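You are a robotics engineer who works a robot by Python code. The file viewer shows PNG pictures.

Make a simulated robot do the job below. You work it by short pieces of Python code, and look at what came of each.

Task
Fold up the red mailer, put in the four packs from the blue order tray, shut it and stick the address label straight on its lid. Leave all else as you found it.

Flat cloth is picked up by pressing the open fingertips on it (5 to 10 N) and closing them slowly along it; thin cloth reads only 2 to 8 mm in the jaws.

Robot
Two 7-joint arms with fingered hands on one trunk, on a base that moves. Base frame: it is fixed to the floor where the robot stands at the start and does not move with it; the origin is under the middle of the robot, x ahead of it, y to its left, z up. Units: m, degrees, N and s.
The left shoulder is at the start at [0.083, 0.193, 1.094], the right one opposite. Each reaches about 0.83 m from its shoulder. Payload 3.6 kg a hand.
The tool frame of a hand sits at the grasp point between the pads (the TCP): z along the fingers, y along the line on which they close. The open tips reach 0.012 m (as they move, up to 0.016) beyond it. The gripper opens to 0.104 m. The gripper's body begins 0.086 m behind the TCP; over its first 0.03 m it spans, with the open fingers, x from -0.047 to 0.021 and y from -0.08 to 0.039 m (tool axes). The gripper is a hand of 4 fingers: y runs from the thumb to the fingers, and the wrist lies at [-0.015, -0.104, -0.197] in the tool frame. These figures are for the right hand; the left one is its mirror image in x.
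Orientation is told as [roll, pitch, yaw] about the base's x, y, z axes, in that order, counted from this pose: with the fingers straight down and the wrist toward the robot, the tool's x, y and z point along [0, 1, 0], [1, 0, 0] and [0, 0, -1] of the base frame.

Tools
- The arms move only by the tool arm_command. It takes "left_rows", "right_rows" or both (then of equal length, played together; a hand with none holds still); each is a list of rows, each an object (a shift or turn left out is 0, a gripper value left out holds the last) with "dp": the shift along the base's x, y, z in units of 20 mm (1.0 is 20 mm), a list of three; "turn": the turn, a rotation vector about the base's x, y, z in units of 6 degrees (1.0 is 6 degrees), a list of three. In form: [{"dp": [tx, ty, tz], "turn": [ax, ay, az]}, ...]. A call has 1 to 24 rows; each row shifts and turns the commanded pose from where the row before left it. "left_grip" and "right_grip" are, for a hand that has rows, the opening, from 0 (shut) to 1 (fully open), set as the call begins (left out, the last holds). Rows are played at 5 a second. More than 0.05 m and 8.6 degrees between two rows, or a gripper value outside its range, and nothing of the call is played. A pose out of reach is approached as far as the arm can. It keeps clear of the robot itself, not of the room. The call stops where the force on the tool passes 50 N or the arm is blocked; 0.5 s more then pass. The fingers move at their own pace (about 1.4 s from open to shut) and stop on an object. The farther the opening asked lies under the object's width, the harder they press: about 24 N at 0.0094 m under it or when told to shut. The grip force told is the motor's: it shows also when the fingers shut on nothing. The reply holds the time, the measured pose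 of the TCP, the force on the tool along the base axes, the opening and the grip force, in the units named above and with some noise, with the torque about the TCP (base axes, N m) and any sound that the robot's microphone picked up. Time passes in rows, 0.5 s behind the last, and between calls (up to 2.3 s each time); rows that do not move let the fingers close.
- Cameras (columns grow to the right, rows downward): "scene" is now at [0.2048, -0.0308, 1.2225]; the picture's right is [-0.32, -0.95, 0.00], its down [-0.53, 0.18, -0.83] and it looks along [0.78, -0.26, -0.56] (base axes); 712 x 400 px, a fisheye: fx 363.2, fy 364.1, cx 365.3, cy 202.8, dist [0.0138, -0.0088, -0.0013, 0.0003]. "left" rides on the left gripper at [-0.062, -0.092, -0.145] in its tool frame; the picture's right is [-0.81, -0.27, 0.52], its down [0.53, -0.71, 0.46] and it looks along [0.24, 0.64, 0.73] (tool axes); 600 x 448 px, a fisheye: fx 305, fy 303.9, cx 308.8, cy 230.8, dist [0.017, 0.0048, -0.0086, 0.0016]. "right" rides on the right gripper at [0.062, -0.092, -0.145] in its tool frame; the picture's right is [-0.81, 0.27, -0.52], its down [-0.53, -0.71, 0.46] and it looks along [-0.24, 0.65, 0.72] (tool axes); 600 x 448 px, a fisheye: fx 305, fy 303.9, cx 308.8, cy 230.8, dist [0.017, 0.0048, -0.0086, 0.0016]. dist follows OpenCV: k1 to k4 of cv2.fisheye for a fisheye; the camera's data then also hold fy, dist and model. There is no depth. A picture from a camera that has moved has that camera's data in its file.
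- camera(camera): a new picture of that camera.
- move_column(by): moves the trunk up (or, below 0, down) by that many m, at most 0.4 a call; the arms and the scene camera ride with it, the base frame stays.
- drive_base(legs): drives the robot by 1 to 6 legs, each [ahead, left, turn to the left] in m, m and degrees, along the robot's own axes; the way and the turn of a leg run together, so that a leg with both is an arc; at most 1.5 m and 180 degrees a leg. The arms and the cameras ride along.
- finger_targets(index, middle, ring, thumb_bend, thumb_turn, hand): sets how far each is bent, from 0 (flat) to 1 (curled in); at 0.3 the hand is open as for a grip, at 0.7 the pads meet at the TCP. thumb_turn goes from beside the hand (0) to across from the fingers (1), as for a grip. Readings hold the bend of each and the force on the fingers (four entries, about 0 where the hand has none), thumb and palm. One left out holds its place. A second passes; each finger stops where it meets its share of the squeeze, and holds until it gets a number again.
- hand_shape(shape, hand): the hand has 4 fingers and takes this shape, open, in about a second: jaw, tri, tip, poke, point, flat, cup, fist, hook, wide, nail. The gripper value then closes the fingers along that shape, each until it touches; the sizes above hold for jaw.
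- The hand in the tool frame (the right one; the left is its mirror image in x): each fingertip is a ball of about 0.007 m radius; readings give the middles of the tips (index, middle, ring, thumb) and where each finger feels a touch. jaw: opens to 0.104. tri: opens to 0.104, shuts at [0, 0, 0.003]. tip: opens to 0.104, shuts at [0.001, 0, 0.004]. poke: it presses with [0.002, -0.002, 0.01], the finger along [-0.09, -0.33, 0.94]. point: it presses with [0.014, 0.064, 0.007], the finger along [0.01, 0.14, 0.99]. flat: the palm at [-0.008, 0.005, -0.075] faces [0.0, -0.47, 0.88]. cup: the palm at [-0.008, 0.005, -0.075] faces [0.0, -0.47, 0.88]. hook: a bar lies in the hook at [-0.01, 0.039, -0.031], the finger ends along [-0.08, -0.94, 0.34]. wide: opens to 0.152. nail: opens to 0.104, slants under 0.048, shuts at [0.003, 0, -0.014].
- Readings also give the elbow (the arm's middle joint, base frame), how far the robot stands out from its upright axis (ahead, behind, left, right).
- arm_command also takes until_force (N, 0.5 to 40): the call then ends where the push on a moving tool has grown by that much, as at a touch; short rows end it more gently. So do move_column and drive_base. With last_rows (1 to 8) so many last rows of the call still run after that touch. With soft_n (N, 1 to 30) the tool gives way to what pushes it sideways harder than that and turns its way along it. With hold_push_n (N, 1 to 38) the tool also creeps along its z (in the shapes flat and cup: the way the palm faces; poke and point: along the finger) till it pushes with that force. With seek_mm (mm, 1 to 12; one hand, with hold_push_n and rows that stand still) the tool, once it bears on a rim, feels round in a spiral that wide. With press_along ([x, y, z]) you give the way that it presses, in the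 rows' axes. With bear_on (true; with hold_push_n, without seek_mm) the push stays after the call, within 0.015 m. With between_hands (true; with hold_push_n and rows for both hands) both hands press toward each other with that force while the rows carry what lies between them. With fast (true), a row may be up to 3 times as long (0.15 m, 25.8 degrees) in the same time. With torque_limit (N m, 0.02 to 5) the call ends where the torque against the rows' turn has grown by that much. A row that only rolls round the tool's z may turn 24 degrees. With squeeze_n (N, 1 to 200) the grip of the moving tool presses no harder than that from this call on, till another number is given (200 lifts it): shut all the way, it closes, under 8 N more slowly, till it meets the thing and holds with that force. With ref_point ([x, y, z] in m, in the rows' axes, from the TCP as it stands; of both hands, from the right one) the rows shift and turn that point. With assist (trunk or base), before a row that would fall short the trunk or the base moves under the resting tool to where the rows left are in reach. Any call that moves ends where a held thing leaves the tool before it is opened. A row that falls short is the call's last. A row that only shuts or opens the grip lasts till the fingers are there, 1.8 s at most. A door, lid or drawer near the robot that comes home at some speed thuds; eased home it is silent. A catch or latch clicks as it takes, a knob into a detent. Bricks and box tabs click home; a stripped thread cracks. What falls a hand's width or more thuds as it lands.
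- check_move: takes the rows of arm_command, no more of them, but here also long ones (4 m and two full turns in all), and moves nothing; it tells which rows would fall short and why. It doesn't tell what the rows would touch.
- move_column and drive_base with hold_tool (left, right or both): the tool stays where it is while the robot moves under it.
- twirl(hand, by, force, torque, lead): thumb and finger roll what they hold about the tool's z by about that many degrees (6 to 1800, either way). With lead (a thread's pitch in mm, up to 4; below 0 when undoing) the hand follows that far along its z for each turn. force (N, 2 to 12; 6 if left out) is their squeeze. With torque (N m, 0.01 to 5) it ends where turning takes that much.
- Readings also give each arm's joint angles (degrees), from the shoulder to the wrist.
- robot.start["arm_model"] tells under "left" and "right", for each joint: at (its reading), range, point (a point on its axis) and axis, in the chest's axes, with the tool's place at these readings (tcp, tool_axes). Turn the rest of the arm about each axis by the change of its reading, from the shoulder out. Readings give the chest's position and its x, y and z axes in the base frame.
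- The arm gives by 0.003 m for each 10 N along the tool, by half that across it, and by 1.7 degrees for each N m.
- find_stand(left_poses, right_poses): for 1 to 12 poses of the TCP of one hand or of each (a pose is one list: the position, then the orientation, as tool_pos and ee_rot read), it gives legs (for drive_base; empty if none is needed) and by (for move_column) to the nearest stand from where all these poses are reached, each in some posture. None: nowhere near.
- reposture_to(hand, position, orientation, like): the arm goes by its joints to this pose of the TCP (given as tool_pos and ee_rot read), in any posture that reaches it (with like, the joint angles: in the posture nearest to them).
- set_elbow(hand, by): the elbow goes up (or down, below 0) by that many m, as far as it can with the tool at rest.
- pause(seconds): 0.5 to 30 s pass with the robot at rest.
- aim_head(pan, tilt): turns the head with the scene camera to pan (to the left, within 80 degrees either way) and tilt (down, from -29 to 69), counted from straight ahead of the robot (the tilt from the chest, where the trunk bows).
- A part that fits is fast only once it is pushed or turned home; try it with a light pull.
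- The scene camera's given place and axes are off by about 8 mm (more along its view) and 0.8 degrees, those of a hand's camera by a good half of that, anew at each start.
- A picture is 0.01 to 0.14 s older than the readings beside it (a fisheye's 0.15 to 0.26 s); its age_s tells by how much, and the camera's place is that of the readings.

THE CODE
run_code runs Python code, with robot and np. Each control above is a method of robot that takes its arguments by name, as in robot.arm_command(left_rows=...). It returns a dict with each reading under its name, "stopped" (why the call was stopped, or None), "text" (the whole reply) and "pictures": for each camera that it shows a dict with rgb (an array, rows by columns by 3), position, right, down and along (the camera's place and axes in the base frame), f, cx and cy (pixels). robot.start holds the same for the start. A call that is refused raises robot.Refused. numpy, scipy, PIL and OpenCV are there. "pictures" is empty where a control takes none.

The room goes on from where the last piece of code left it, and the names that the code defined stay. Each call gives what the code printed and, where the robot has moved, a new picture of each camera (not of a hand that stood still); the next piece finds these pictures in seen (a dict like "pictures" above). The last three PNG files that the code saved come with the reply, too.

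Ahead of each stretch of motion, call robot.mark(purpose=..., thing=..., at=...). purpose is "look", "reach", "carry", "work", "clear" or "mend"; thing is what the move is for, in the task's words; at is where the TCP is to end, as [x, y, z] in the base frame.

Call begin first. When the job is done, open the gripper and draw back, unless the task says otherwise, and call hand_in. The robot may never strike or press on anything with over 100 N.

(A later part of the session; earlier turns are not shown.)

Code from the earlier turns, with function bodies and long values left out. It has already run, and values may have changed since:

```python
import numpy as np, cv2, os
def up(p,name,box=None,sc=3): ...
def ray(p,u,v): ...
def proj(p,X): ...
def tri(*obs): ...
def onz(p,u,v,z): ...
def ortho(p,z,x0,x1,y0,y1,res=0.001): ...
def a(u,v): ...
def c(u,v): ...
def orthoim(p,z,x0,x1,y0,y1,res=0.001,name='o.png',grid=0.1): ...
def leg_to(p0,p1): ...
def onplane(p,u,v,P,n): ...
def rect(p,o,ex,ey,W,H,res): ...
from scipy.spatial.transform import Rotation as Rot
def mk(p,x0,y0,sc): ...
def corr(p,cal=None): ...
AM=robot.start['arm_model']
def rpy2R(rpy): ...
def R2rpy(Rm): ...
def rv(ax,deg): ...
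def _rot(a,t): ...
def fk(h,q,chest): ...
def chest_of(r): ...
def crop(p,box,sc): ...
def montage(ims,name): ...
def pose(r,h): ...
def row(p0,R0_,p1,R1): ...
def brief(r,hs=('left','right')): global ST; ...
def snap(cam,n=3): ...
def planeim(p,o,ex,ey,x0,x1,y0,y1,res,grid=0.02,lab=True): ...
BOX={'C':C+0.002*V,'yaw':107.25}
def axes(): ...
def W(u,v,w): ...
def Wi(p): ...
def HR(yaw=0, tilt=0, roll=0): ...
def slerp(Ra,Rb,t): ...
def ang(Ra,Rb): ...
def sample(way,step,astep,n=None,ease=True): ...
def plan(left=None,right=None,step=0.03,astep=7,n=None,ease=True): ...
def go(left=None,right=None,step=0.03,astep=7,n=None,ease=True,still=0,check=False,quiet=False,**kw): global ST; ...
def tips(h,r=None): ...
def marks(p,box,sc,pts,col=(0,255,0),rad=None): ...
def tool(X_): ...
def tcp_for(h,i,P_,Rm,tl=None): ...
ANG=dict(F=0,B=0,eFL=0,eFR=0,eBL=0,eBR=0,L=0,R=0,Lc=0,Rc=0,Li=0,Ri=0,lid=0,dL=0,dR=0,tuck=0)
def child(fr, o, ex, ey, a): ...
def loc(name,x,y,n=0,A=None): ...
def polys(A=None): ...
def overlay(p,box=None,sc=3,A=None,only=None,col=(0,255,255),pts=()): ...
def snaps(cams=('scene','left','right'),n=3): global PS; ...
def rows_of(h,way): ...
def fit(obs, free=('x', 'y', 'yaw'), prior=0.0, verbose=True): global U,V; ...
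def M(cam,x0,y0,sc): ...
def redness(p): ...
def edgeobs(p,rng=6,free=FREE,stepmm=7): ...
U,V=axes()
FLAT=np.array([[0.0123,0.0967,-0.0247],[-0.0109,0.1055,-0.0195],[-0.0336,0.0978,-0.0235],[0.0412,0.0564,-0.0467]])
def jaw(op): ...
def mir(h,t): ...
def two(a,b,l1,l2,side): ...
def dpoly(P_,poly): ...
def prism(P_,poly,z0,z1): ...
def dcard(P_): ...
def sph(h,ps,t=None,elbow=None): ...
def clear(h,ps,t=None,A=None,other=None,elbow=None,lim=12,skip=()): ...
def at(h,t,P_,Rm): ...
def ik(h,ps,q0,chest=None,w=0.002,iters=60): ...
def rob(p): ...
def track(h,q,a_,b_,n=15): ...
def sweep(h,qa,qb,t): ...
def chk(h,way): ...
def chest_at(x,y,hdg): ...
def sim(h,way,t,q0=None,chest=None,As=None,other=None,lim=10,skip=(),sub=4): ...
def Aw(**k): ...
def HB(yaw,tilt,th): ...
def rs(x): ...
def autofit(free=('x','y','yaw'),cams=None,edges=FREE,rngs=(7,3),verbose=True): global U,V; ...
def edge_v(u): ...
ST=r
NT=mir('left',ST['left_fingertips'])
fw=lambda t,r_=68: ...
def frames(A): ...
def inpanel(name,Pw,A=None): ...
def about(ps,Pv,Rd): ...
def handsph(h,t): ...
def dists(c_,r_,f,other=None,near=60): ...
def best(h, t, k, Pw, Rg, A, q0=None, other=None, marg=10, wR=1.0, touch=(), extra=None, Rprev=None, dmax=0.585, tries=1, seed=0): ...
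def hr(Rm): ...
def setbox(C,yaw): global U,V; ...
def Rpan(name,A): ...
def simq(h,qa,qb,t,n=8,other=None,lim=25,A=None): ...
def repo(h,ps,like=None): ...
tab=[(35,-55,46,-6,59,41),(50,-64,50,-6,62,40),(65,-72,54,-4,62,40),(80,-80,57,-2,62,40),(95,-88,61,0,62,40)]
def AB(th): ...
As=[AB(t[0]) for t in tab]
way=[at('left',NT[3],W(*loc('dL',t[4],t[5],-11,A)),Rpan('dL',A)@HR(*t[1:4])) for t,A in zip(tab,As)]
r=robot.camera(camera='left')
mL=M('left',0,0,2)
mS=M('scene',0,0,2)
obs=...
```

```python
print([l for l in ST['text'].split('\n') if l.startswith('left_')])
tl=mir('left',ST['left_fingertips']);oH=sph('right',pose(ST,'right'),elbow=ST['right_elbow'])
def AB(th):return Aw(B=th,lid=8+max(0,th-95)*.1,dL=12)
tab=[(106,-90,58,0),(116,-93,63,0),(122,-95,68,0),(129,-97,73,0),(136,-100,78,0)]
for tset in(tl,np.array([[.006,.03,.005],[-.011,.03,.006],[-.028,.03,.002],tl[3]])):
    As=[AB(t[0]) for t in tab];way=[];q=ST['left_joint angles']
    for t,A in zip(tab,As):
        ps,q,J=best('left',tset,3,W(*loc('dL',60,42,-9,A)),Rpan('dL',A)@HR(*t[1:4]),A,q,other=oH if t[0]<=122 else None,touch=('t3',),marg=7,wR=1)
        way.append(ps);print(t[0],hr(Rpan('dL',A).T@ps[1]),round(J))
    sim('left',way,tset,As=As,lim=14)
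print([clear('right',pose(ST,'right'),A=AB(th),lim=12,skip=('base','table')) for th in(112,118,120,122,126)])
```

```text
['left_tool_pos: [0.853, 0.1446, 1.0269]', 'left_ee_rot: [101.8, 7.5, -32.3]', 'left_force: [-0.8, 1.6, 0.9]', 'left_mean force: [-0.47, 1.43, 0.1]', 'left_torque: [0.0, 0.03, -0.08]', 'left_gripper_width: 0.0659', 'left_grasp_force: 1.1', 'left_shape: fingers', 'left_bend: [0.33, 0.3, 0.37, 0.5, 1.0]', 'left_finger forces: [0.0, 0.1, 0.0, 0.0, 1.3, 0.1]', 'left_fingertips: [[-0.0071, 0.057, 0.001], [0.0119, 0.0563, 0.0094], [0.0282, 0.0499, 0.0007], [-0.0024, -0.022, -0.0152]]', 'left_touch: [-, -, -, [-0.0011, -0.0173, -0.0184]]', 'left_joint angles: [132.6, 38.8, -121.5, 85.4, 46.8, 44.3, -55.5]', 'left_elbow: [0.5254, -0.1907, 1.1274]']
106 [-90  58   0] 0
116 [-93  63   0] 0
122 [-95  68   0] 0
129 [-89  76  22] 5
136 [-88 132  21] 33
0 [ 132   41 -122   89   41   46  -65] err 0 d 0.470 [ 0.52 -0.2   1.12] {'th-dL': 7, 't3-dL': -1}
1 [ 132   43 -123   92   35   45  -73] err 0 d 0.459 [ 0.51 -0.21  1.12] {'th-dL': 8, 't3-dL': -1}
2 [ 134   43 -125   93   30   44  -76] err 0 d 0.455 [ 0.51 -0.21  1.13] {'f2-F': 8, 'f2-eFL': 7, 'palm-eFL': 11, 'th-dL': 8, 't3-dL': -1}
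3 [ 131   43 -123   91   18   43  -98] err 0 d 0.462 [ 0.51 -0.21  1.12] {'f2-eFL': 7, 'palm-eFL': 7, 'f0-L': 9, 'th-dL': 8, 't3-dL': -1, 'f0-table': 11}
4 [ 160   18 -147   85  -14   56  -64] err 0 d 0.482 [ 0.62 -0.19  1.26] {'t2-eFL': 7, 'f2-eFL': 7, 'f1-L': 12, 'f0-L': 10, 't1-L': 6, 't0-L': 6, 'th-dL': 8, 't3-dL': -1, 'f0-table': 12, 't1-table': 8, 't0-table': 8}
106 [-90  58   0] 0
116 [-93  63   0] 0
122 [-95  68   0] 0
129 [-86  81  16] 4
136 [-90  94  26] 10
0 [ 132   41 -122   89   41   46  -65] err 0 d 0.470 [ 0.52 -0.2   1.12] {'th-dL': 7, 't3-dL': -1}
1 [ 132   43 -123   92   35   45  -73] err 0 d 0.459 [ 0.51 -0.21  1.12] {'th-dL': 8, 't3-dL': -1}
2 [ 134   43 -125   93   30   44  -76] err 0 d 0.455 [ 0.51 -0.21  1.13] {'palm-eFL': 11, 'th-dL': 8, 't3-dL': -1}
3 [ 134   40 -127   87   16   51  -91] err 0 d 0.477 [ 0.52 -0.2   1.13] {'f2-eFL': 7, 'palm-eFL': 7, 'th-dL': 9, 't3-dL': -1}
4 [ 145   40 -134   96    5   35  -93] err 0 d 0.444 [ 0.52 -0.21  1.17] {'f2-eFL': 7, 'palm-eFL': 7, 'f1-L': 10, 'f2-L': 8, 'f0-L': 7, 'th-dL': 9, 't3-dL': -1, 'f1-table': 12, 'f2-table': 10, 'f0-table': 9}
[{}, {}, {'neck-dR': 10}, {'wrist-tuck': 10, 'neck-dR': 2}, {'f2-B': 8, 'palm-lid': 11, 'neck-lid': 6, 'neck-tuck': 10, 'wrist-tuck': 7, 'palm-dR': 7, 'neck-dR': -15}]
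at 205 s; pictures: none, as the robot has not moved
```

```python
def cmd(h):
    p,Rm=pose(ST,h);F=np.array(ST[h+'_force']);T=np.array(ST[h+'_torque'])
    if np.linalg.norm(F)<3:return p,Rm
    return p-F*np.array([.0003,.0003,.0006]),Rot.from_rotvec(-np.radians(2.0)*T).as_matrix()@Rm
def plan(left=None,right=None,step=0.03,astep=7,n=None,ease=True):
    ways={h:[cmd(h) if h in UNLOAD else pose(ST,h)]+[(np.array(p,float),Rm) for p,Rm in w] for h,w in(('left',left),('right',right)) if w}
    n=n or max(sample(w,step,astep,None,ease) for w in ways.values())
    rows={}
    for h,w in ways.items():
        ps=[w[0]]+sample(w,step,astep,n,ease);rows[h+'_rows']=[row(*a,*b) for a,b in zip(ps,ps[1:])]
    UNLOAD.clear()
    return rows
UNLOAD=set()
tab=[(104,-90,57,0,60),(112,-92,61,2,58),(120,-93,67,6,56)]
As=[AB(t[0]) for t in tab]
way=[at('left',tl[3],W(*loc('dL',t[4],41,-8.5,A)),Rpan('dL',A)@HR(*t[1:4])) for t,A in zip(tab,As)]
sim('left',way,tl,As=As,other=oH,lim=14)
robot.mark(purpose='work',thing='mailer back wall',at=[float(x) for x in way[-1][0]])
r=go(left=way,step=0.015,astep=6);brief(r,['right']);print(ST['left_fingertips'],ST['left_bend'])
snaps(n=2);ANG.update(As[-1])
overlay(PS['scene'],sc=2).save('a.png');overlay(PS['left'],sc=2).save('b.png');overlay(PS['right'],sc=2).save('c.png')
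```

```text
0 [ 132   41 -122   89   42   45  -64] err 0 d 0.470 [ 0.52 -0.2   1.12] {'th-dL': 6, 't3-dL': -1}
1 [ 132   42 -122   90   37   45  -72] err 0 d 0.464 [ 0.51 -0.2   1.12] {'th-dL': 7, 't3-dL': -1}
2 [ 132   42 -124   91   30   45  -80] err 0 d 0.463 [ 0.51 -0.21  1.12] {'th-dL': 8, 't3-dL': -1}
t 207.2 stopped None
left [0.8608, 0.0879, 0.9926] [118.0, 38.4, -34.6] F [-0.7, 1.4, 0.6] T [0.02, 0.04, -0.02] w 0.0432 0.6 fingers ff [0.0, 0.0, 0.0, 0.0, 1.7, 0.0]
   q [130.9, 42.1, -122.7, 90.5, 29.3, 44.8, -80.4] elbow [0.5108, -0.2059, 1.1253]
  >> left_touch: [-, -, -, [-0.0008, -0.0155, -0.0164]]
  >> right_touch: [-, [-0.0112, 0.1059, -0.0166], -, -]
  >> left joints allow a turn about the tool's z of: [260.0, -360.0]
  >> stops so far: 1
t 207.2 stopped None
right [1.1087, 0.0722, 0.8818] [-1.0, 7.6, 130.4] F [0.1, 1.3, 22.7] T [1.96, 1.34, -0.01] w 0.0961 0.0 flat ff [0.1, 22.2, 0.0, 0.1, 0.0, 0.1]
   q [-45.6, 117.5, 72.8, 103.7, 89.4, -53.0, 7.0] elbow [1.355, -0.1966, 1.1284]
  >> left_touch: [-, -, -, [-0.0008, -0.0155, -0.0164]]
  >> right_touch: [-, [-0.0112, 0.1059, -0.0166], -, -]
  >> left joints allow a turn about the tool's z of: [260.0, -360.0]
  >> stops so far: 1
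[[-0.0063, 0.0333, 0.0053], [0.0109, 0.033, 0.0042], [0.0281, 0.0342, -0.0007], [-0.0024, -0.022, -0.0152]] [0.5, 0.5, 0.5, 0.5, 1.0]
at 207 s; pictures: scene, left, a.png, b.png, c.png
```

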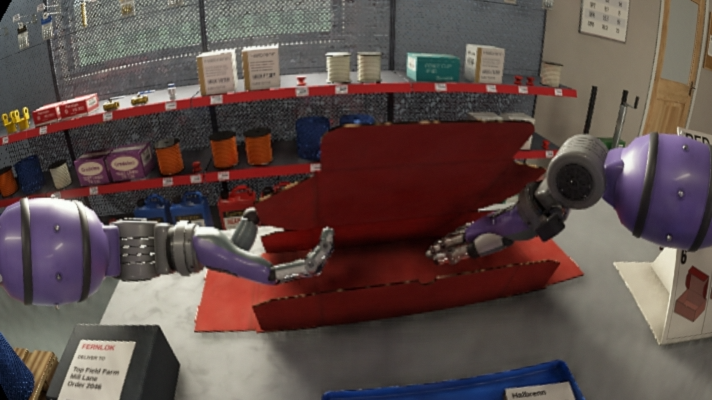

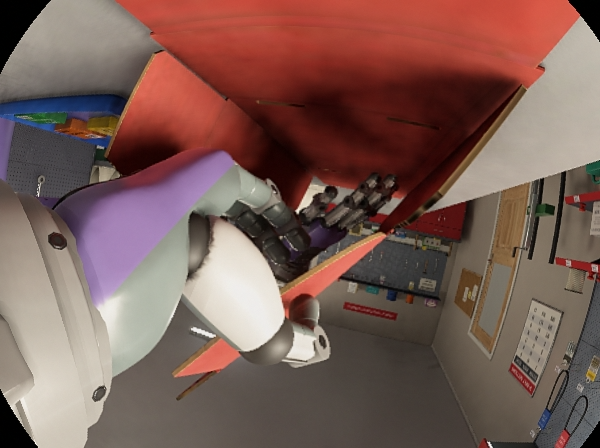

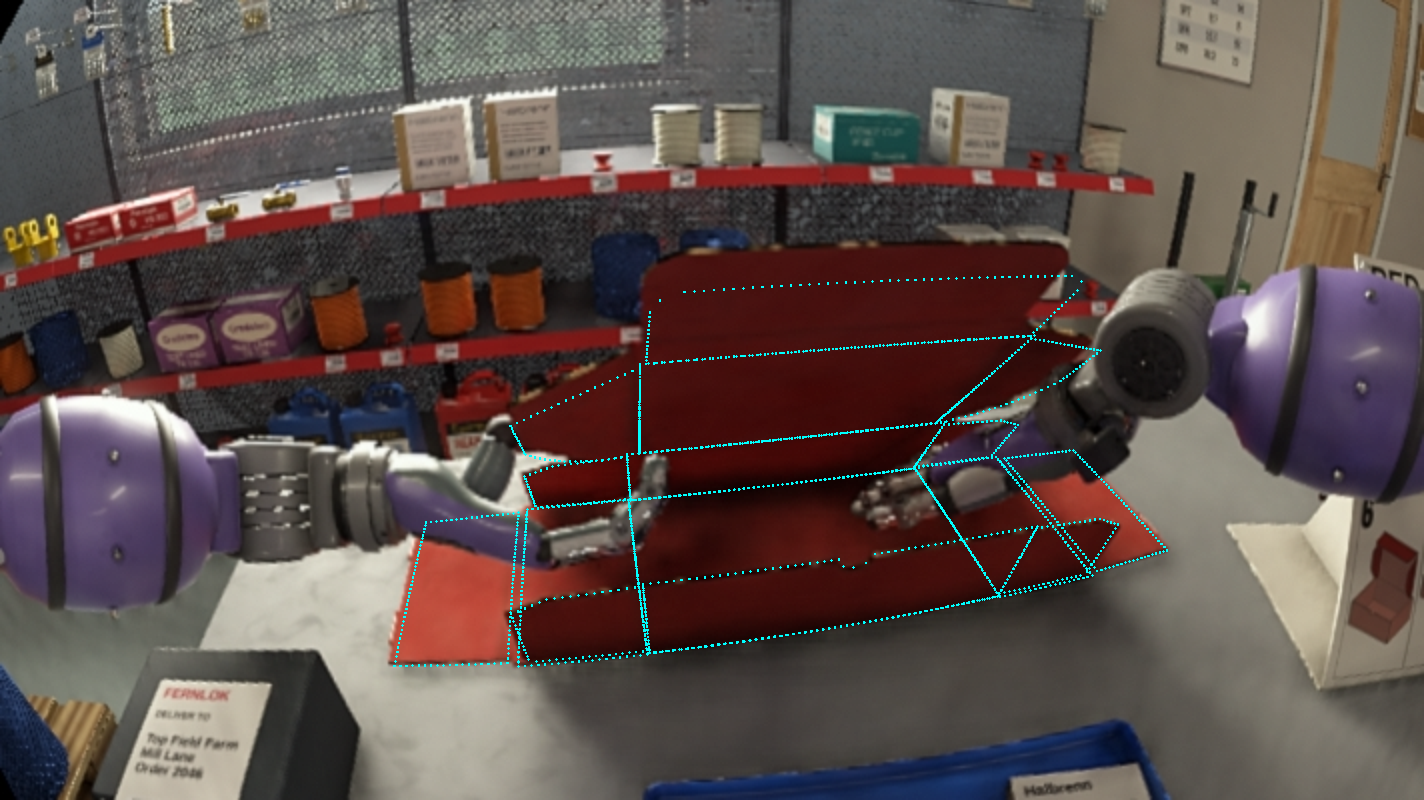

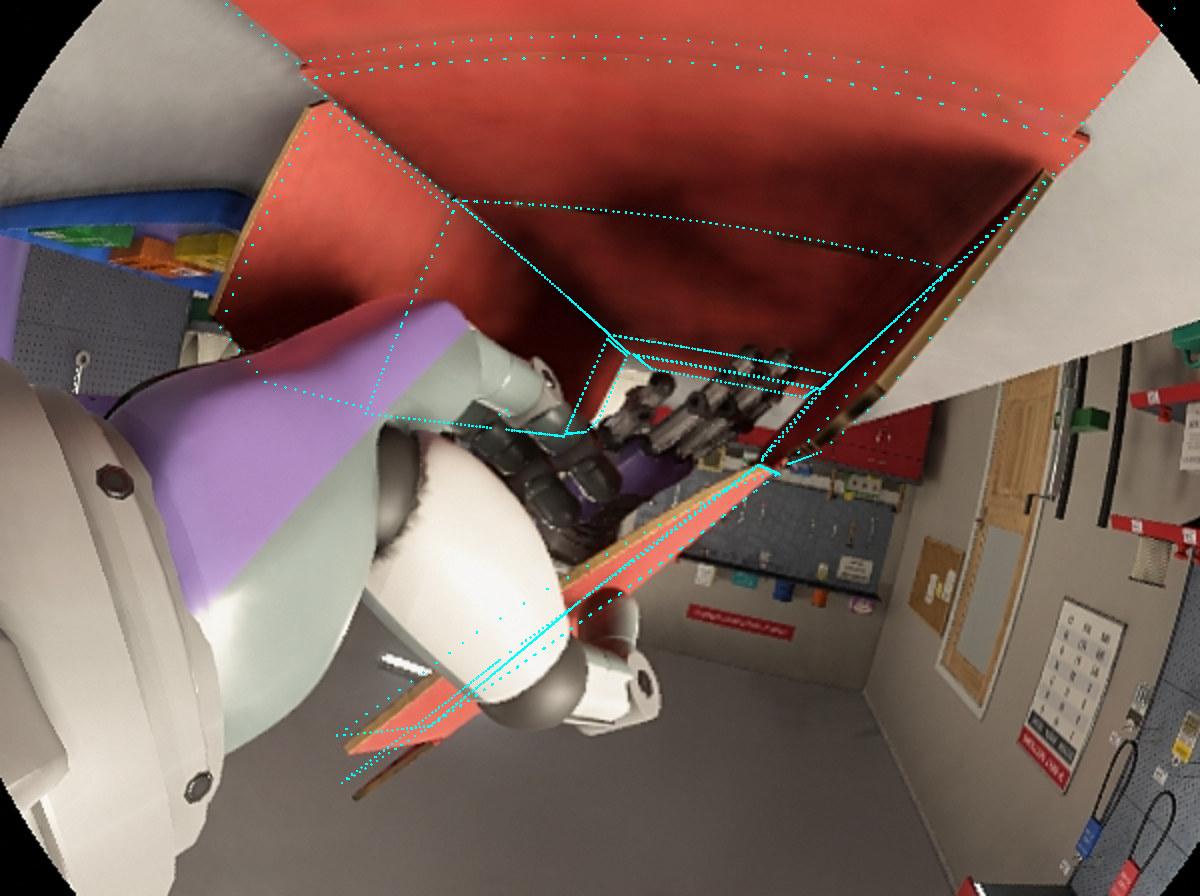

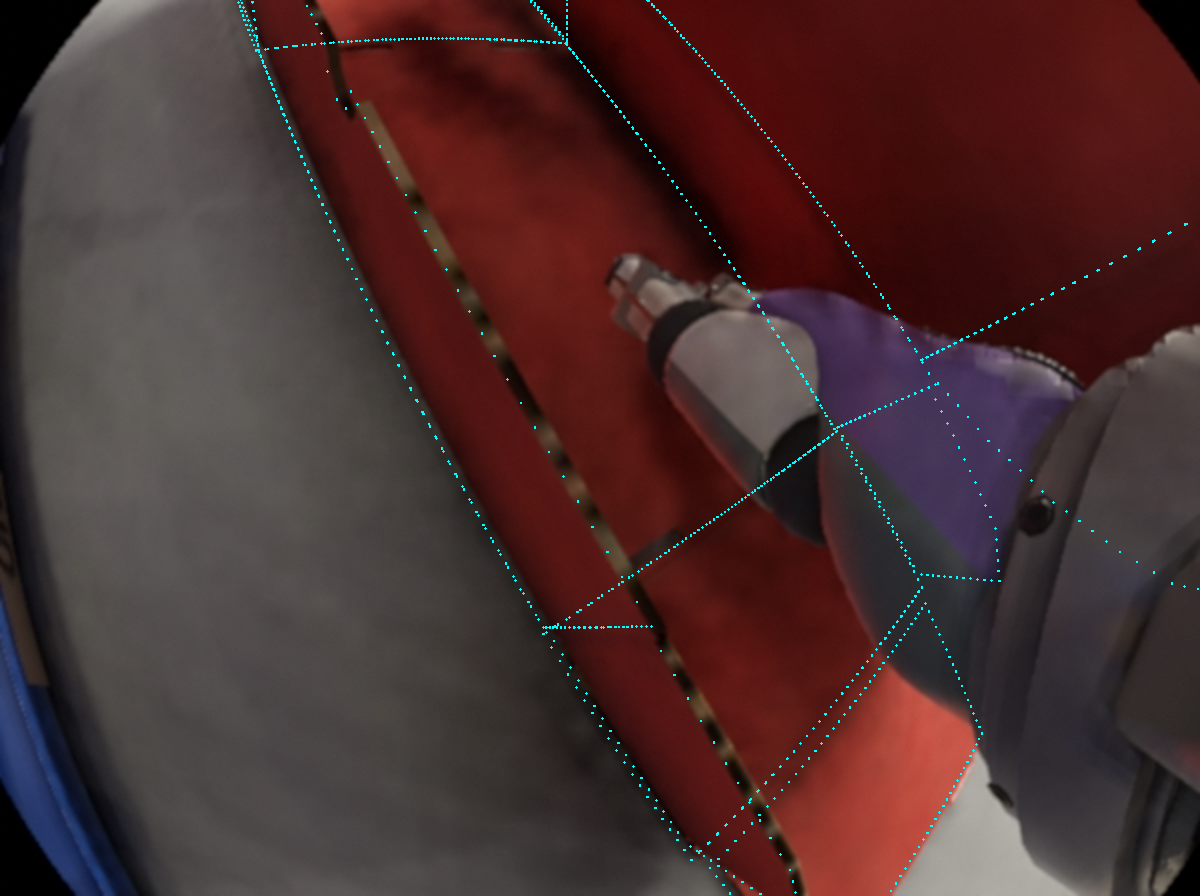

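```python
mL=M('left',0,0,2);mS=M('scene',0,0,2);mR=M('right',0,0,2)
obs=[(mL(764,465),'lid',-113,1),(mL(875,385),'eBL',63,76.5),(mL(1044,170),'eBL',3.5,74),(mL(778,240),'base',-119,26),(mL(875,255),'base',-119,60),(mL(516,203),'base',-119,-60),(mL(1090,138),'L',82.5,83),(mL(301,68),'L',-82.5,83),(mL(600,555),'dL',(34,52),(56,66)),(mL(346,749),'dL',127,73),(mL(352,796),'tuck',-101,69),(mL(213,313),'eFL',63,76.5),
(mS(390,662),'Li',-76,77.5),(mS(1168,548),'Ri',-76,77.5),(mS(505,612),'eFL',63,76.5),(mS(1120,523),'eFR',63,76.5),(mS(850,243),'tuck',(-95,72),(95,72)),(mS(1030,322),'lid',113,157),(mS(641,345),'lid',-113,157),(mR(367,100),'F',11,81),(mR(340,48),'base',-119,-60),(mR(392,47),'base',-119,-26)]
fit(obs,('x','y','yaw','F','B','lid','dL'))
print(inpanel('dL',tips('left')[3]).round(1),hr(Rpan('dL',ANG).T@pose(ST,'left')[1]))
print(clear('right',pose(ST,'right'),lim=20),Wi(tips('right')).round(),hr(pose(ST,'right')[1]))
tl=mir('left',ST['left_fingertips'])
wo=[at('right',FLAT[1],W(72,36,16),HR(33,-7)),at('right',FLAT[1],W(100,-5,55),HR(33,-6)),at('right',FLAT[1],W(128,-50,92),HR(30,-4)),at('right',FLAT[1],W(150,-100,112),HR(26,-2)),at('right',FLAT[1],W(165,-160,115),HR(20,0))]
sim('right',wo,FLAT,lim=20);print(chk('right',wo))
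print([clear('right',wo[-1],FLAT,A=Aw(B=b_,lid=10),lim=30) for b_ in(125,130,137)])
```

```text
{'C': array([0.9879, 0.1111, 0.8822]), 'yaw': np.float64(99.16602659143318)} {'F': np.float64(77.0), 'B': np.float64(122.6), 'lid': np.float64(4.0), 'dL': np.float64(12.5)} res [  2.4   1.3  -1.5   0.    3.2   1.7  -1.2  -1.8   4.1   0.9   0.7   2.   -2.1   1.7   1.1   5.   -0.6  -1.5   1.6   3.9   3.5   3.5   7.    1.6   2.   -2.3
  -0.5   2.3   0.5  -2.8  -0.9  -6.9  -2.    1.   -2.1   3.5  -3.4  -5.8 -14.7   0.4  -4.3  -1.8]
[ 57.   39.9 -10.8] [-92  67  10]
{'t2-base': 4, 'f1-base': 5, 'f2-base': 13, 'f0-base': 14, 't1-base': -2, 't0-base': 5, 'th-F': 16, 't2-B': 18, 'f2-B': 13, 'f2-lid': 16, 'wrist-tuck': 20, 'th-eFR': 17, 'neck-dR': 17, 't2-table': 6, 'f1-table': 7, 'f2-table': 15, 'f0-table': 16, 't1-table': 0, 't0-table': 7} [[ 51.  19.  12.]
 [ 67.  40.   5.]
 [ 90.  44.  12.]
 [ 46. -26.  37.]] [31 -8 -1]
0 [-45 116  74 103  93 -54   2] err 0 d 0.420 [ 1.36 -0.2   1.13] {'t2-base': 14, 'f1-base': 16, 't1-base': 9, 't0-base': 15, 't2-B': 14, 'f2-B': 11, 'f2-lid': 11, 'f2-eBR': 17, 'f2-dR': 13, 'palm-dR': 19, 'neck-dR': 14, 't2-table': 16, 'f1-table': 18, 't1-table': 11, 't0-table': 17}
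1 [-40 106  76 110  96 -60  -1] err 0 d 0.392 [ 1.39 -0.25  1.13] {'th-F': 19}
2 [-35  95  79 118  97 -66   1] err 0 d 0.358 [ 1.41 -0.3   1.12] {}
3 [-31  84  82 127  97 -71   3] err 0 d 0.320 [ 1.42 -0.36  1.09] {}
4 [-29  69  86 139  97 -76   7] err 0 d 0.267 [ 1.42 -0.43  1.06] {}
every row is in reach
[{}, {}, {}]
at 207 s; pictures: scene
```

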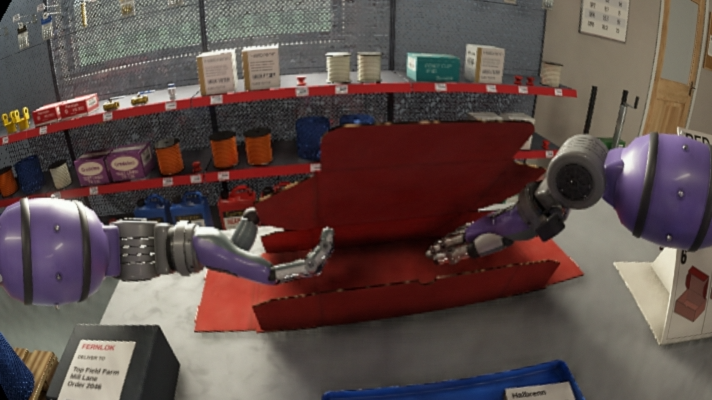

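```python
ch=chest_of(ST)
OUT=at('right',FLAT[1],W(110,-125,125),HR(22,-6))
q1,e,el=ik('right',OUT,[-33,90,80,122,97,-68,2]);print(q1.round(),e,el.round(3))
q2,e,el=ik('right',OUT,[q1[0]+180,180-q1[1],q1[2]-180]+list(q1[3:]));print(q2.round(),e,el.round(3))
simq('right',q1,q2,FLAT,lim=40,A=Aw(B=90,lid=0))
q3=ik('right',OUT,[120,60,-80,122,80,-68,2]);print(q3[0].round(),q3[2].round(3))
simq('right',q1,q3[0],FLAT,lim=40,A=Aw(B=90,lid=0))
print(AM['right']['point'],AM['right']['axis'],AM['right']['at'])
```

```text
[-28.  88.  86. 136.  97. -79.  21.] 3.140828028603001e-06 [ 1.418 -0.34   1.107]
[152.  92. -94. 136.  97. -79.  21.] 5.046333932854056e-05 [ 1.418 -0.34   1.107]
0.0 [ 140. -228.  117.] [22 -6  0] [ 1.42 -0.34  1.11] {}
0.12 [ 136. -227.  116.] [23 -6  0] [ 1.42 -0.34  1.11] {}
0.25 [ 133. -226.  117.] [23 -6  0] [ 1.42 -0.33  1.11] {}
0.38 [ 133. -226.  117.] [24 -6  0] [ 1.42 -0.33  1.11] {}
0.5 [ 134. -226.  118.] [24 -6 -1] [ 1.42 -0.33  1.11] {}
0.62 [ 136. -226.  118.] [23 -7 -1] [ 1.42 -0.33  1.11] {}
0.75 [ 138. -227.  118.] [23 -7 -1] [ 1.42 -0.34  1.11] {}
0.88 [ 140. -228.  118.] [22 -6 -1] [ 1.42 -0.34  1.11] {}
1.0 [ 140. -228.  117.] [22 -6  0] [ 1.42 -0.34  1.11] {}
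[128.  92. -70. 136.  97. -78.  21.] [ 1.419 -0.342  1.111]
0.0 [ 140. -228.  117.] [22 -6  0] [ 1.42 -0.34  1.11] {}
0.12 [ 136. -227.  116.] [23 -6  0] [ 1.42 -0.34  1.11] {}
0.25 [ 133. -226.  117.] [23 -6  0] [ 1.42 -0.33  1.11] {}
0.38 [ 132. -225.  117.] [24 -6  0] [ 1.42 -0.33  1.11] {}
0.5 [ 132. -225.  117.] [24 -6 -1] [ 1.42 -0.33  1.11] {}
0.62 [ 134. -226.  118.] [23 -6 -1] [ 1.42 -0.33  1.11] {}
0.75 [ 137. -227.  118.] [23 -6 -1] [ 1.42 -0.34  1.12] {}
0.88 [ 139. -228.  118.] [22 -6 -1] [ 1.42 -0.34  1.11] {}
1.0 [ 140. -228.  117.] [22 -6  0] [ 1.42 -0.34  1.11] {}
[[0.02, -0.1246, 0.0], [0.02, -0.1926, 0.0], [-0.0025, -0.2729, 0.0426], [-0.0378, -0.4531, 0.1643], [0.0175, -0.4352, 0.2416], [0.1407, -0.3492, 0.3671], [0.1924, -0.3492, 0.3483]] [[0.0, -1.0, 0.0], [-0.8841, 0.0, -0.4674], [-0.2404, -0.8576, 0.4548], [-0.7713, 0.4532, 0.4469], [0.6295, 0.4393, 0.6409], [0.1619, -0.8809, 0.4448], [0.9397, 0.0001, -0.3419]] [27.86, 120.96, 28.23, 103.69, 108.99, -68.13, 28.25]
at 207 s; pictures: none, as the robot has not moved
```

```python
def AB(th):return Aw(B=th,lid=4.5,dL=12.5)
tab=[(127,-91,70,12),(132,-90,75,16),(137,-90,82,20)]
As=[AB(t[0]) for t in tab];way=[];q=ST['left_joint angles']
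for t,A in zip(tab,As):
    ps,q,J=best('left',tl,3,W(*loc('dL',54,39,-10.5,A)),Rpan('dL',A)@HR(*t[1:4]),A,q,touch=('t3',),marg=7,wR=1)
    way.append(ps);print(t[0],hr(Rpan('dL',A).T@ps[1]),round(J))
sim('left',way,tl,As=As,lim=14)
wo=[at('right',FLAT[1],W(73,33,14),HR(32,-8)),at('right',FLAT[1],W(97,-5,53),HR(32,-7)),at('right',FLAT[1],W(115,-50,92),HR(29,-6)),at('right',FLAT[1],W(115,-92,114),HR(25,-6)),OUT]
sim('right',wo,FLAT,lim=20);print([clear('right',OUT,FLAT,A=AB(b_),lim=30) for b_ in(125,130,137)])
robot.mark(purpose='clear',thing='mailer base',at=[float(x) for x in OUT[0]])
UNLOAD.add('right');r=go(right=wo,step=0.025);brief(r,['left']);print(Wi(tips('right')).round())
snaps(n=2)
overlay(PS['scene'],sc=2).save('a.png');overlay(PS['left'],sc=2).save('b.png')
```

```text
127 [-91  70  12] 0
132 [-88  77  18] 0
137 [-86  84  25] 0
0 [ 130   42 -122   90   26   45  -86] err 0 d 0.465 [ 0.51 -0.2   1.12] {'f2-F': 14, 'f2-eFL': 13, 'palm-eFL': 9, 'th-dL': 10, 't3-dL': 1}
1 [ 131   41 -124   88   19   47  -92] err 0 d 0.472 [ 0.51 -0.2   1.12] {'f2-F': 13, 'f2-eFL': 7, 'palm-eFL': 7, 'th-dL': 10, 't3-dL': 1}
2 [ 133   41 -126   90   13   43  -98] err 0 d 0.466 [ 0.51 -0.2   1.13] {'f2-eFL': 7, 'palm-eFL': 7, 'f1-L': 12, 'f2-L': 11, 'f0-L': 8, 'th-dL': 10, 't3-dL': 1, 'f1-table': 14, 'f2-table': 13, 'f0-table': 10}
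0 [-44 116  74 104  92 -55   4] err 0 d 0.417 [ 1.36 -0.2   1.13] {'t2-base': 12, 'f1-base': 14, 't1-base': 7, 't0-base': 13, 'th-F': 19, 't2-B': 18, 'f2-B': 14, 'f2-lid': 15, 'f2-eBR': 19, 'f2-dR': 16, 'neck-dR': 16, 't2-table': 14, 'f1-table': 16, 't1-table': 9, 't0-table': 15}
1 [-39 107  76 111  95 -61   2] err 0 d 0.390 [ 1.39 -0.25  1.13] {'th-F': 18}
2 [-34  98  79 119  96 -68   6] err 0 d 0.353 [ 1.41 -0.29  1.12] {}
3 [-29  92  82 129  96 -75  14] err 0 d 0.313 [ 1.41 -0.32  1.11] {}
4 [-26  88  85 136  97 -79  21] err 0 d 0.280 [ 1.42 -0.34  1.11] {}
[{}, {}, {'f1-tuck': 28, 'f2-tuck': 28, 'f0-tuck': 17, 't2-dR': 27, 'f2-dR': 28}]
t 209.8 stopped None
right [1.1683, -0.0964, 0.9971] [0.6, 6.6, 121.2] F [-0.9, 0.0, -0.6] T [0.01, -0.01, 0.0] w 0.0961 0.0 flat ff [0.1, 0.0, 0.0, 0.0, 0.0, 0.0]
   q [-22.3, 87.0, 80.5, 135.9, 97.7, -80.1, 20.3] elbow [1.4199, -0.3445, 1.1025]
  >> left_touch: [-, -, -, [-0.0003, -0.0151, -0.0185]]
  >> right joints allow a turn about the tool's z of: [30.0, -200.0]
  >> stops so far: 1
t 209.8 stopped None
left [0.8625, 0.089, 0.99] [117.9, 38.3, -34.8] F [-0.8, 0.7, 0.3] T [0.01, 0.01, -0.03] w 0.043 0.6 fingers ff [0.0, 0.1, 0.1, 0.0, 0.9, 0.1]
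   q [130.9, 42.1, -122.7, 90.5, 29.3, 44.8, -80.3] elbow [0.5108, -0.2059, 1.1253]
  >> left_touch: [-, -, -, [-0.0003, -0.0151, -0.0185]]
  >> right joints allow a turn about the tool's z of: [30.0, -200.0]
  >> stops so far: 1
[[  97. -148.  130.]
 [ 114. -131.  122.]
 [ 139. -129.  128.]
 [  85. -191.  155.]]
at 210 s; pictures: scene, right, a.png, b.png
```

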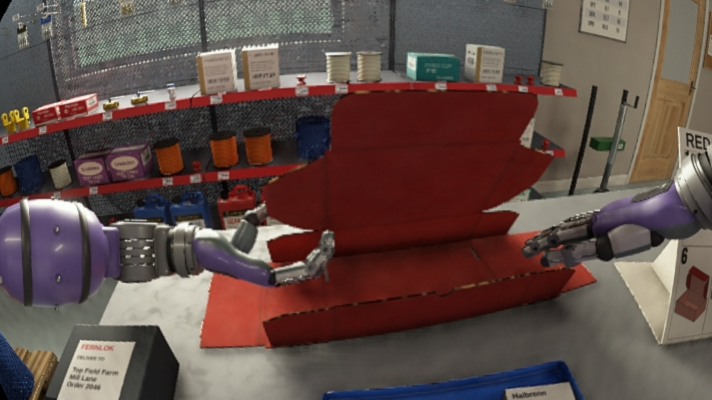

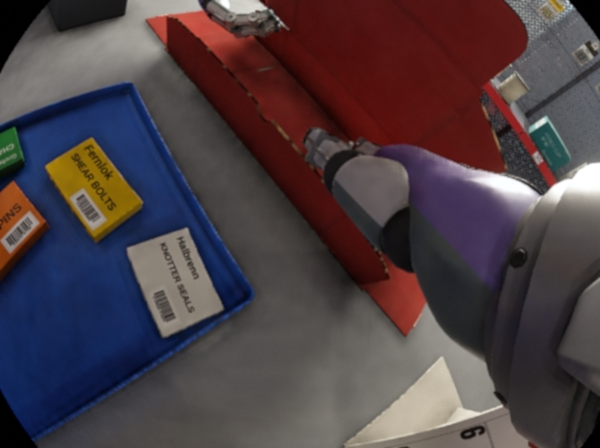

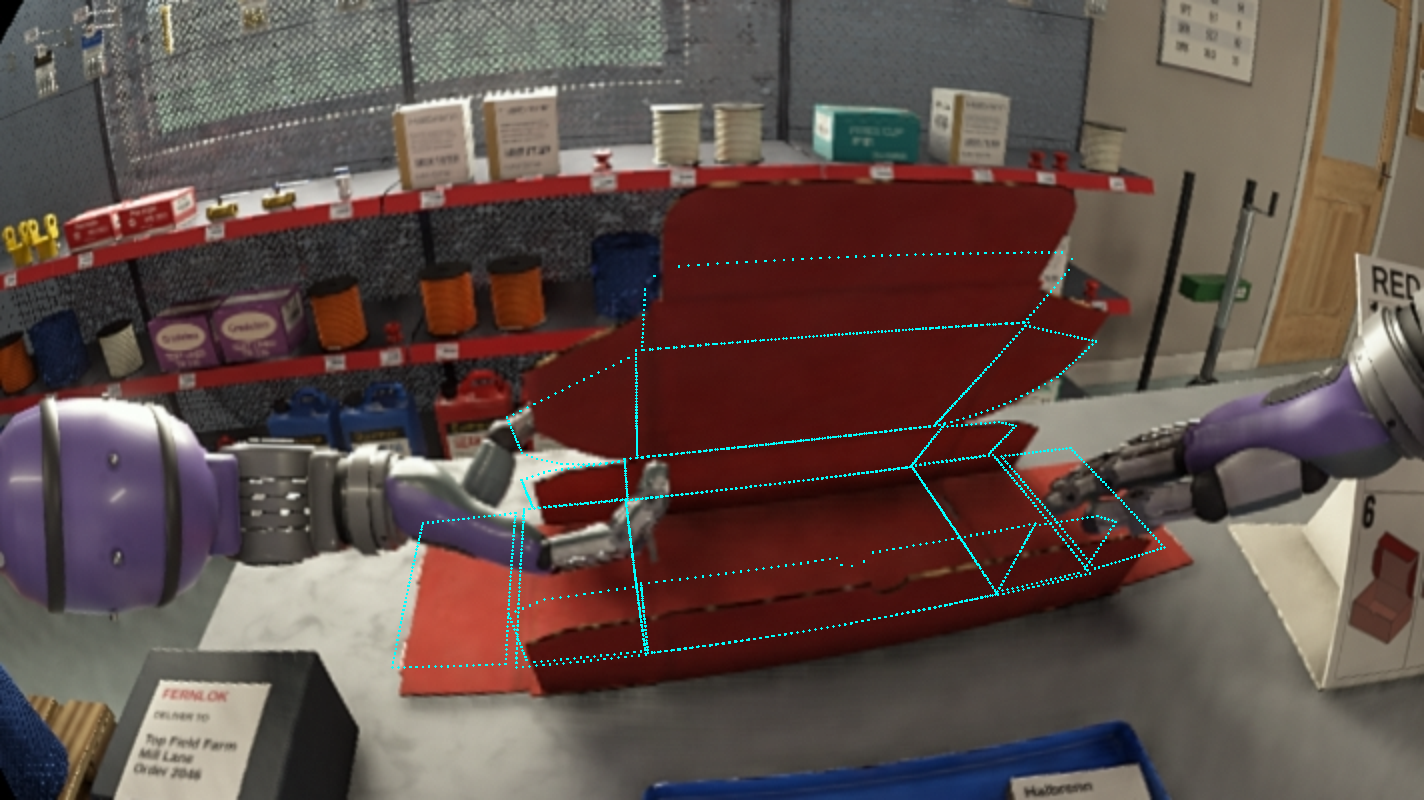

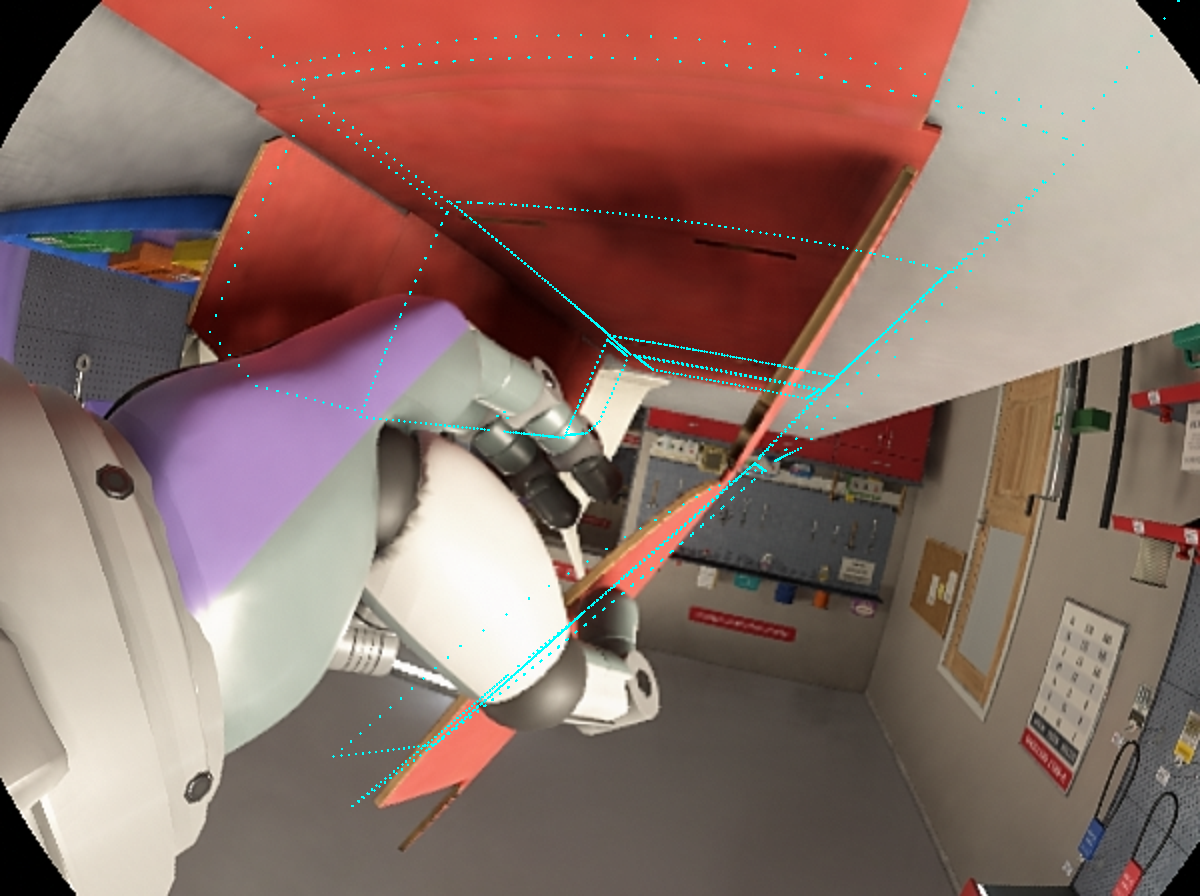

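```python
mL=M('left',0,0,2);mS=M('scene',0,0,2)
setbox(BOX['C']-V*.022+U*.012,BOX['yaw']);ANG.update(B=112)
obs=[(mL(717,481),'lid',-113,1),(mL(757,402),'eBL',63,76.5),(mL(905,168),'eBL',3.5,74),(mL(695,241),'base',-119,26),(mL(796,257),'base',-119,60),(mL(480,219),'base',-119,-60),(mL(542,224),'base',-119,-26),(mL(941,128),'L',82.5,83),(mL(257,111),'L',-82.5,83),(mL(610,560),'dL',(34,52),(56,66)),(mL(376,802),'dL',127,73),(mL(399,848),'tuck',-101,69),(mL(193,322),'eFL',63,76.5),
(mS(400,695),'Li',-76,77.5),(mS(1192,563),'Ri',-76,77.5),(mS(526,643),'eFL',63,76.5),(mS(870,181),'tuck',(-95,72),(95,72)),(mS(1050,290),'lid',113,157),(mS(658,308),'lid',-113,157),(mS(1110,312),'dR',127,73),(mS(524,375),'dL',127,73),(mS(1036,428),'eBR',63,76.5)]
fit(obs,('x','y','yaw','F','B','lid','dL'))
print(inpanel('dL',tips('left')[3]).round(1),hr(Rpan('dL',ANG).T@pose(ST,'left')[1]))
qn=[150,70,-100,110,97,-65,10]
for (u,v) in((215,30),(235,30),(235,5),(255,10)):
    A=Aw(B=137,lid=5);ps,q,J=best('right',FLAT,1,W(u,v,6),HR(12,-15),A,qn,touch=('t0','t1','t2','f0','f1','f2'),marg=12,wR=.5)
    print(u,v,hr(ps[1]),round(J),q.round(),clear('right',ps,FLAT,A=A,lim=20,skip=('table','Ri','R','Rc'),elbow=fk('right',q,chest_of(ST))[2][3]))
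```

```text
{'C': array([1.0038, 0.0891, 0.8822]), 'yaw': np.float64(99.41057924050173)} {'F': np.float64(77.8), 'B': np.float64(113.9), 'lid': np.float64(3.2), 'dL': np.float64(9.1)} res [-0.4  0.  -0.1  2.1  4.3  1.9 -0.6 -0.6  0.2 -0.3 -8.8 -0.6  2.4 -0.3 -1.1  4.5 -0.2  1.5 -1.2 -1.3  2.9  0.1 -0.2 -0.8  5.1  2.4  0.8 -0.6 -0.7  1.7  0.3
 -3.6 -4.6 -2.  -0.8 -0.1 -0.2  0.7 -0.6 -0.4  0.6  0.2]
[42.1 50.6 -9.8] [-91  64  19]
215 30 [ 12 -15   0] 0 [ 141.   75. -110.  100.   90.  -66.   10.] {'f0-eBR': 18, 'palm-dR': 14, 'th-dR': 16}
235 30 [ 10 -16  -3] 0 [ 142.   74. -110.   99.   87.  -68.   12.] {}
235 5 [ 10 -15  -2] 0 [ 143.   80. -111.  105.   86.  -68.   12.] {'th-eFR': 18}
255 10 [  8 -17  -6] 0 [ 144.   78. -111.  103.   83.  -71.   14.] {}
at 210 s; pictures: none, as the robot has not moved
```

```python
MID=at('right',FLAT[1],W(205,-80,122),HR(14,-12));q1=np.array(ST['right_joint angles'])
q2,e,el=ik('right',MID,[148,92,-95,122,92,-75,15]);print(q2.round(),e,el.round(3))
simq('right',q1,q2,FLAT,lim=45)
HOLD=at('right',FLAT[1],W(227,20,12),HR(11,-17))
wh=[at('right',FLAT[1],W(222,-25,80),HR(12,-15)),at('right',FLAT[1],W(227,12,35),HR(11,-17)),HOLD]
sim('right',wh,FLAT,q0=q2,lim=35);
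```

```text
[150.  92. -92. 119.  97. -88.  11.] 4.442586317985812e-05 [ 1.42  -0.341  1.107]
0.0 [ 132. -210.  114.] [22 -7  1] [ 1.42 -0.34  1.1 ] {'t2-F': 40, 'f1-F': 44, 't1-F': 36, 't2-eFR': 42, 't1-eFR': 42}
0.12 [ 137. -203.  116.] [22 -7  1] [ 1.42 -0.34  1.1 ] {'t2-F': 41, 'f1-F': 43, 't1-F': 35, 't0-F': 45, 't2-eFR': 43, 't1-eFR': 40}
0.25 [ 143. -197.  118.] [22 -8  0] [ 1.42 -0.33  1.1 ] {'t2-F': 44, 'f1-F': 43, 't1-F': 37, 't0-F': 44, 't2-eFR': 44, 't1-eFR': 39}
0.38 [ 153. -192.  120.] [21 -9  0] [ 1.42 -0.33  1.11] {'f1-F': 45, 't1-F': 39, 't0-F': 44, 't1-eFR': 40}
0.5 [ 165. -189.  123.] [ 20 -10  -1] [ 1.42 -0.33  1.11] {'t1-F': 43, 't0-F': 45, 't1-eFR': 43}
0.62 [ 179. -187.  125.] [ 19 -10  -1] [ 1.42 -0.33  1.11] {}
0.75 [ 194. -186.  127.] [ 17 -11  -1] [ 1.42 -0.34  1.11] {}
0.88 [ 208. -187.  127.] [ 15 -12  -1] [ 1.42 -0.34  1.11] {}
1.0 [ 220. -187.  125.] [ 14 -12   0] [ 1.42 -0.34  1.11] {}
0 [145  84 -98 108  93 -81  10] err 0 d 0.399 [ 1.41 -0.3   1.12] {}
1 [ 140   77 -101  100   92  -75    9] err 0 d 0.429 [ 1.4  -0.26  1.12] {'t1-R': 33, 't1-Rc': 30, 't2-Ri': 34, 't1-Ri': 28, 't1-table': 30, 'neck-card': 30, 'wrist-card': 27}
2 [ 137   76 -103   99   91  -71    9] err 0 d 0.434 [ 1.39 -0.26  1.12] {'th-eFR': 35, 'f1-R': 23, 'f0-R': 22, 't1-R': 17, 't0-R': 12, 't2-Rc': 34, 'f1-Rc': 18, 'f0-Rc': 22, 't1-Rc': 11, 't0-Rc': 12, 't2-Ri': 11, 'f1-Ri': 13, 'f2-Ri': 20, 'f0-Ri': 23, 't1-Ri': 5, 't0-Ri': 14, 't2-table': 13, 'f1-table': 15, 'f2-table': 22, 'f0-table': 24, 't1-table': 7, 't0-table': 14, 'arm-card': 26, 'neck-card': 27, 'wrist-card': 19}
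at 210 s; pictures: none, as the robot has not moved
```

```python
HOLD=at('right',FLAT[1],W(227,20,11),HR(7,-18))
robot.mark(purpose='reach',thing='mailer right side panel (hold down)',at=[float(x) for x in HOLD[0]])
r=repo('right',MID,q2)
if ST['right_joint angles'][0]>90:
    wh=[at('right',FLAT[1],W(224,-25,84),HR(10,-15)),at('right',FLAT[1],W(227,12,35),HR(7,-18)),HOLD]
    sim('right',wh,FLAT,lim=25,skip=('R','Rc','Ri','table'))
    r=go(right=wh,step=0.03)
    robot.mark(purpose='work',thing='mailer right side panel (hold down)',at=[float(x) for x in HOLD[0]])
    r=robot.arm_command(right_rows=[{'dp':[0,0,-0.25]}]*3+[{'dp':[0,0,0]}]*2,hold_push_n=22,press_along=[0,0,-1],bear_on=True);brief(r)
    print(Wi(tips('right')).round(1),hr(pose(ST,'right')[1]))
snaps(n=2)
overlay(PS['scene'],sc=2).save('a.png');overlay(PS['left'],sc=2).save('b.png')
```

```text
t 215.2 stopped None
right [1.251, -0.0591, 1.0068] [-0.2, 12.0, 113.5] F [-0.8, -0.8, 0.0] T [-0.06, -0.03, -0.02] w 0.0961 0.0 flat ff [0.1, 0.0, 0.0, 0.0, 0.0, 0.1]
   q [-20.7, 87.7, 78.6, 119.4, 96.5, -88.1, 11.0] elbow [1.4151, -0.342, 1.107]
  >> left_touch: [-, -, -, [0.0009, -0.0166, -0.0173]]
  >> stops so far: 1
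at 215 s; pictures: scene, right, a.png, b.png
```

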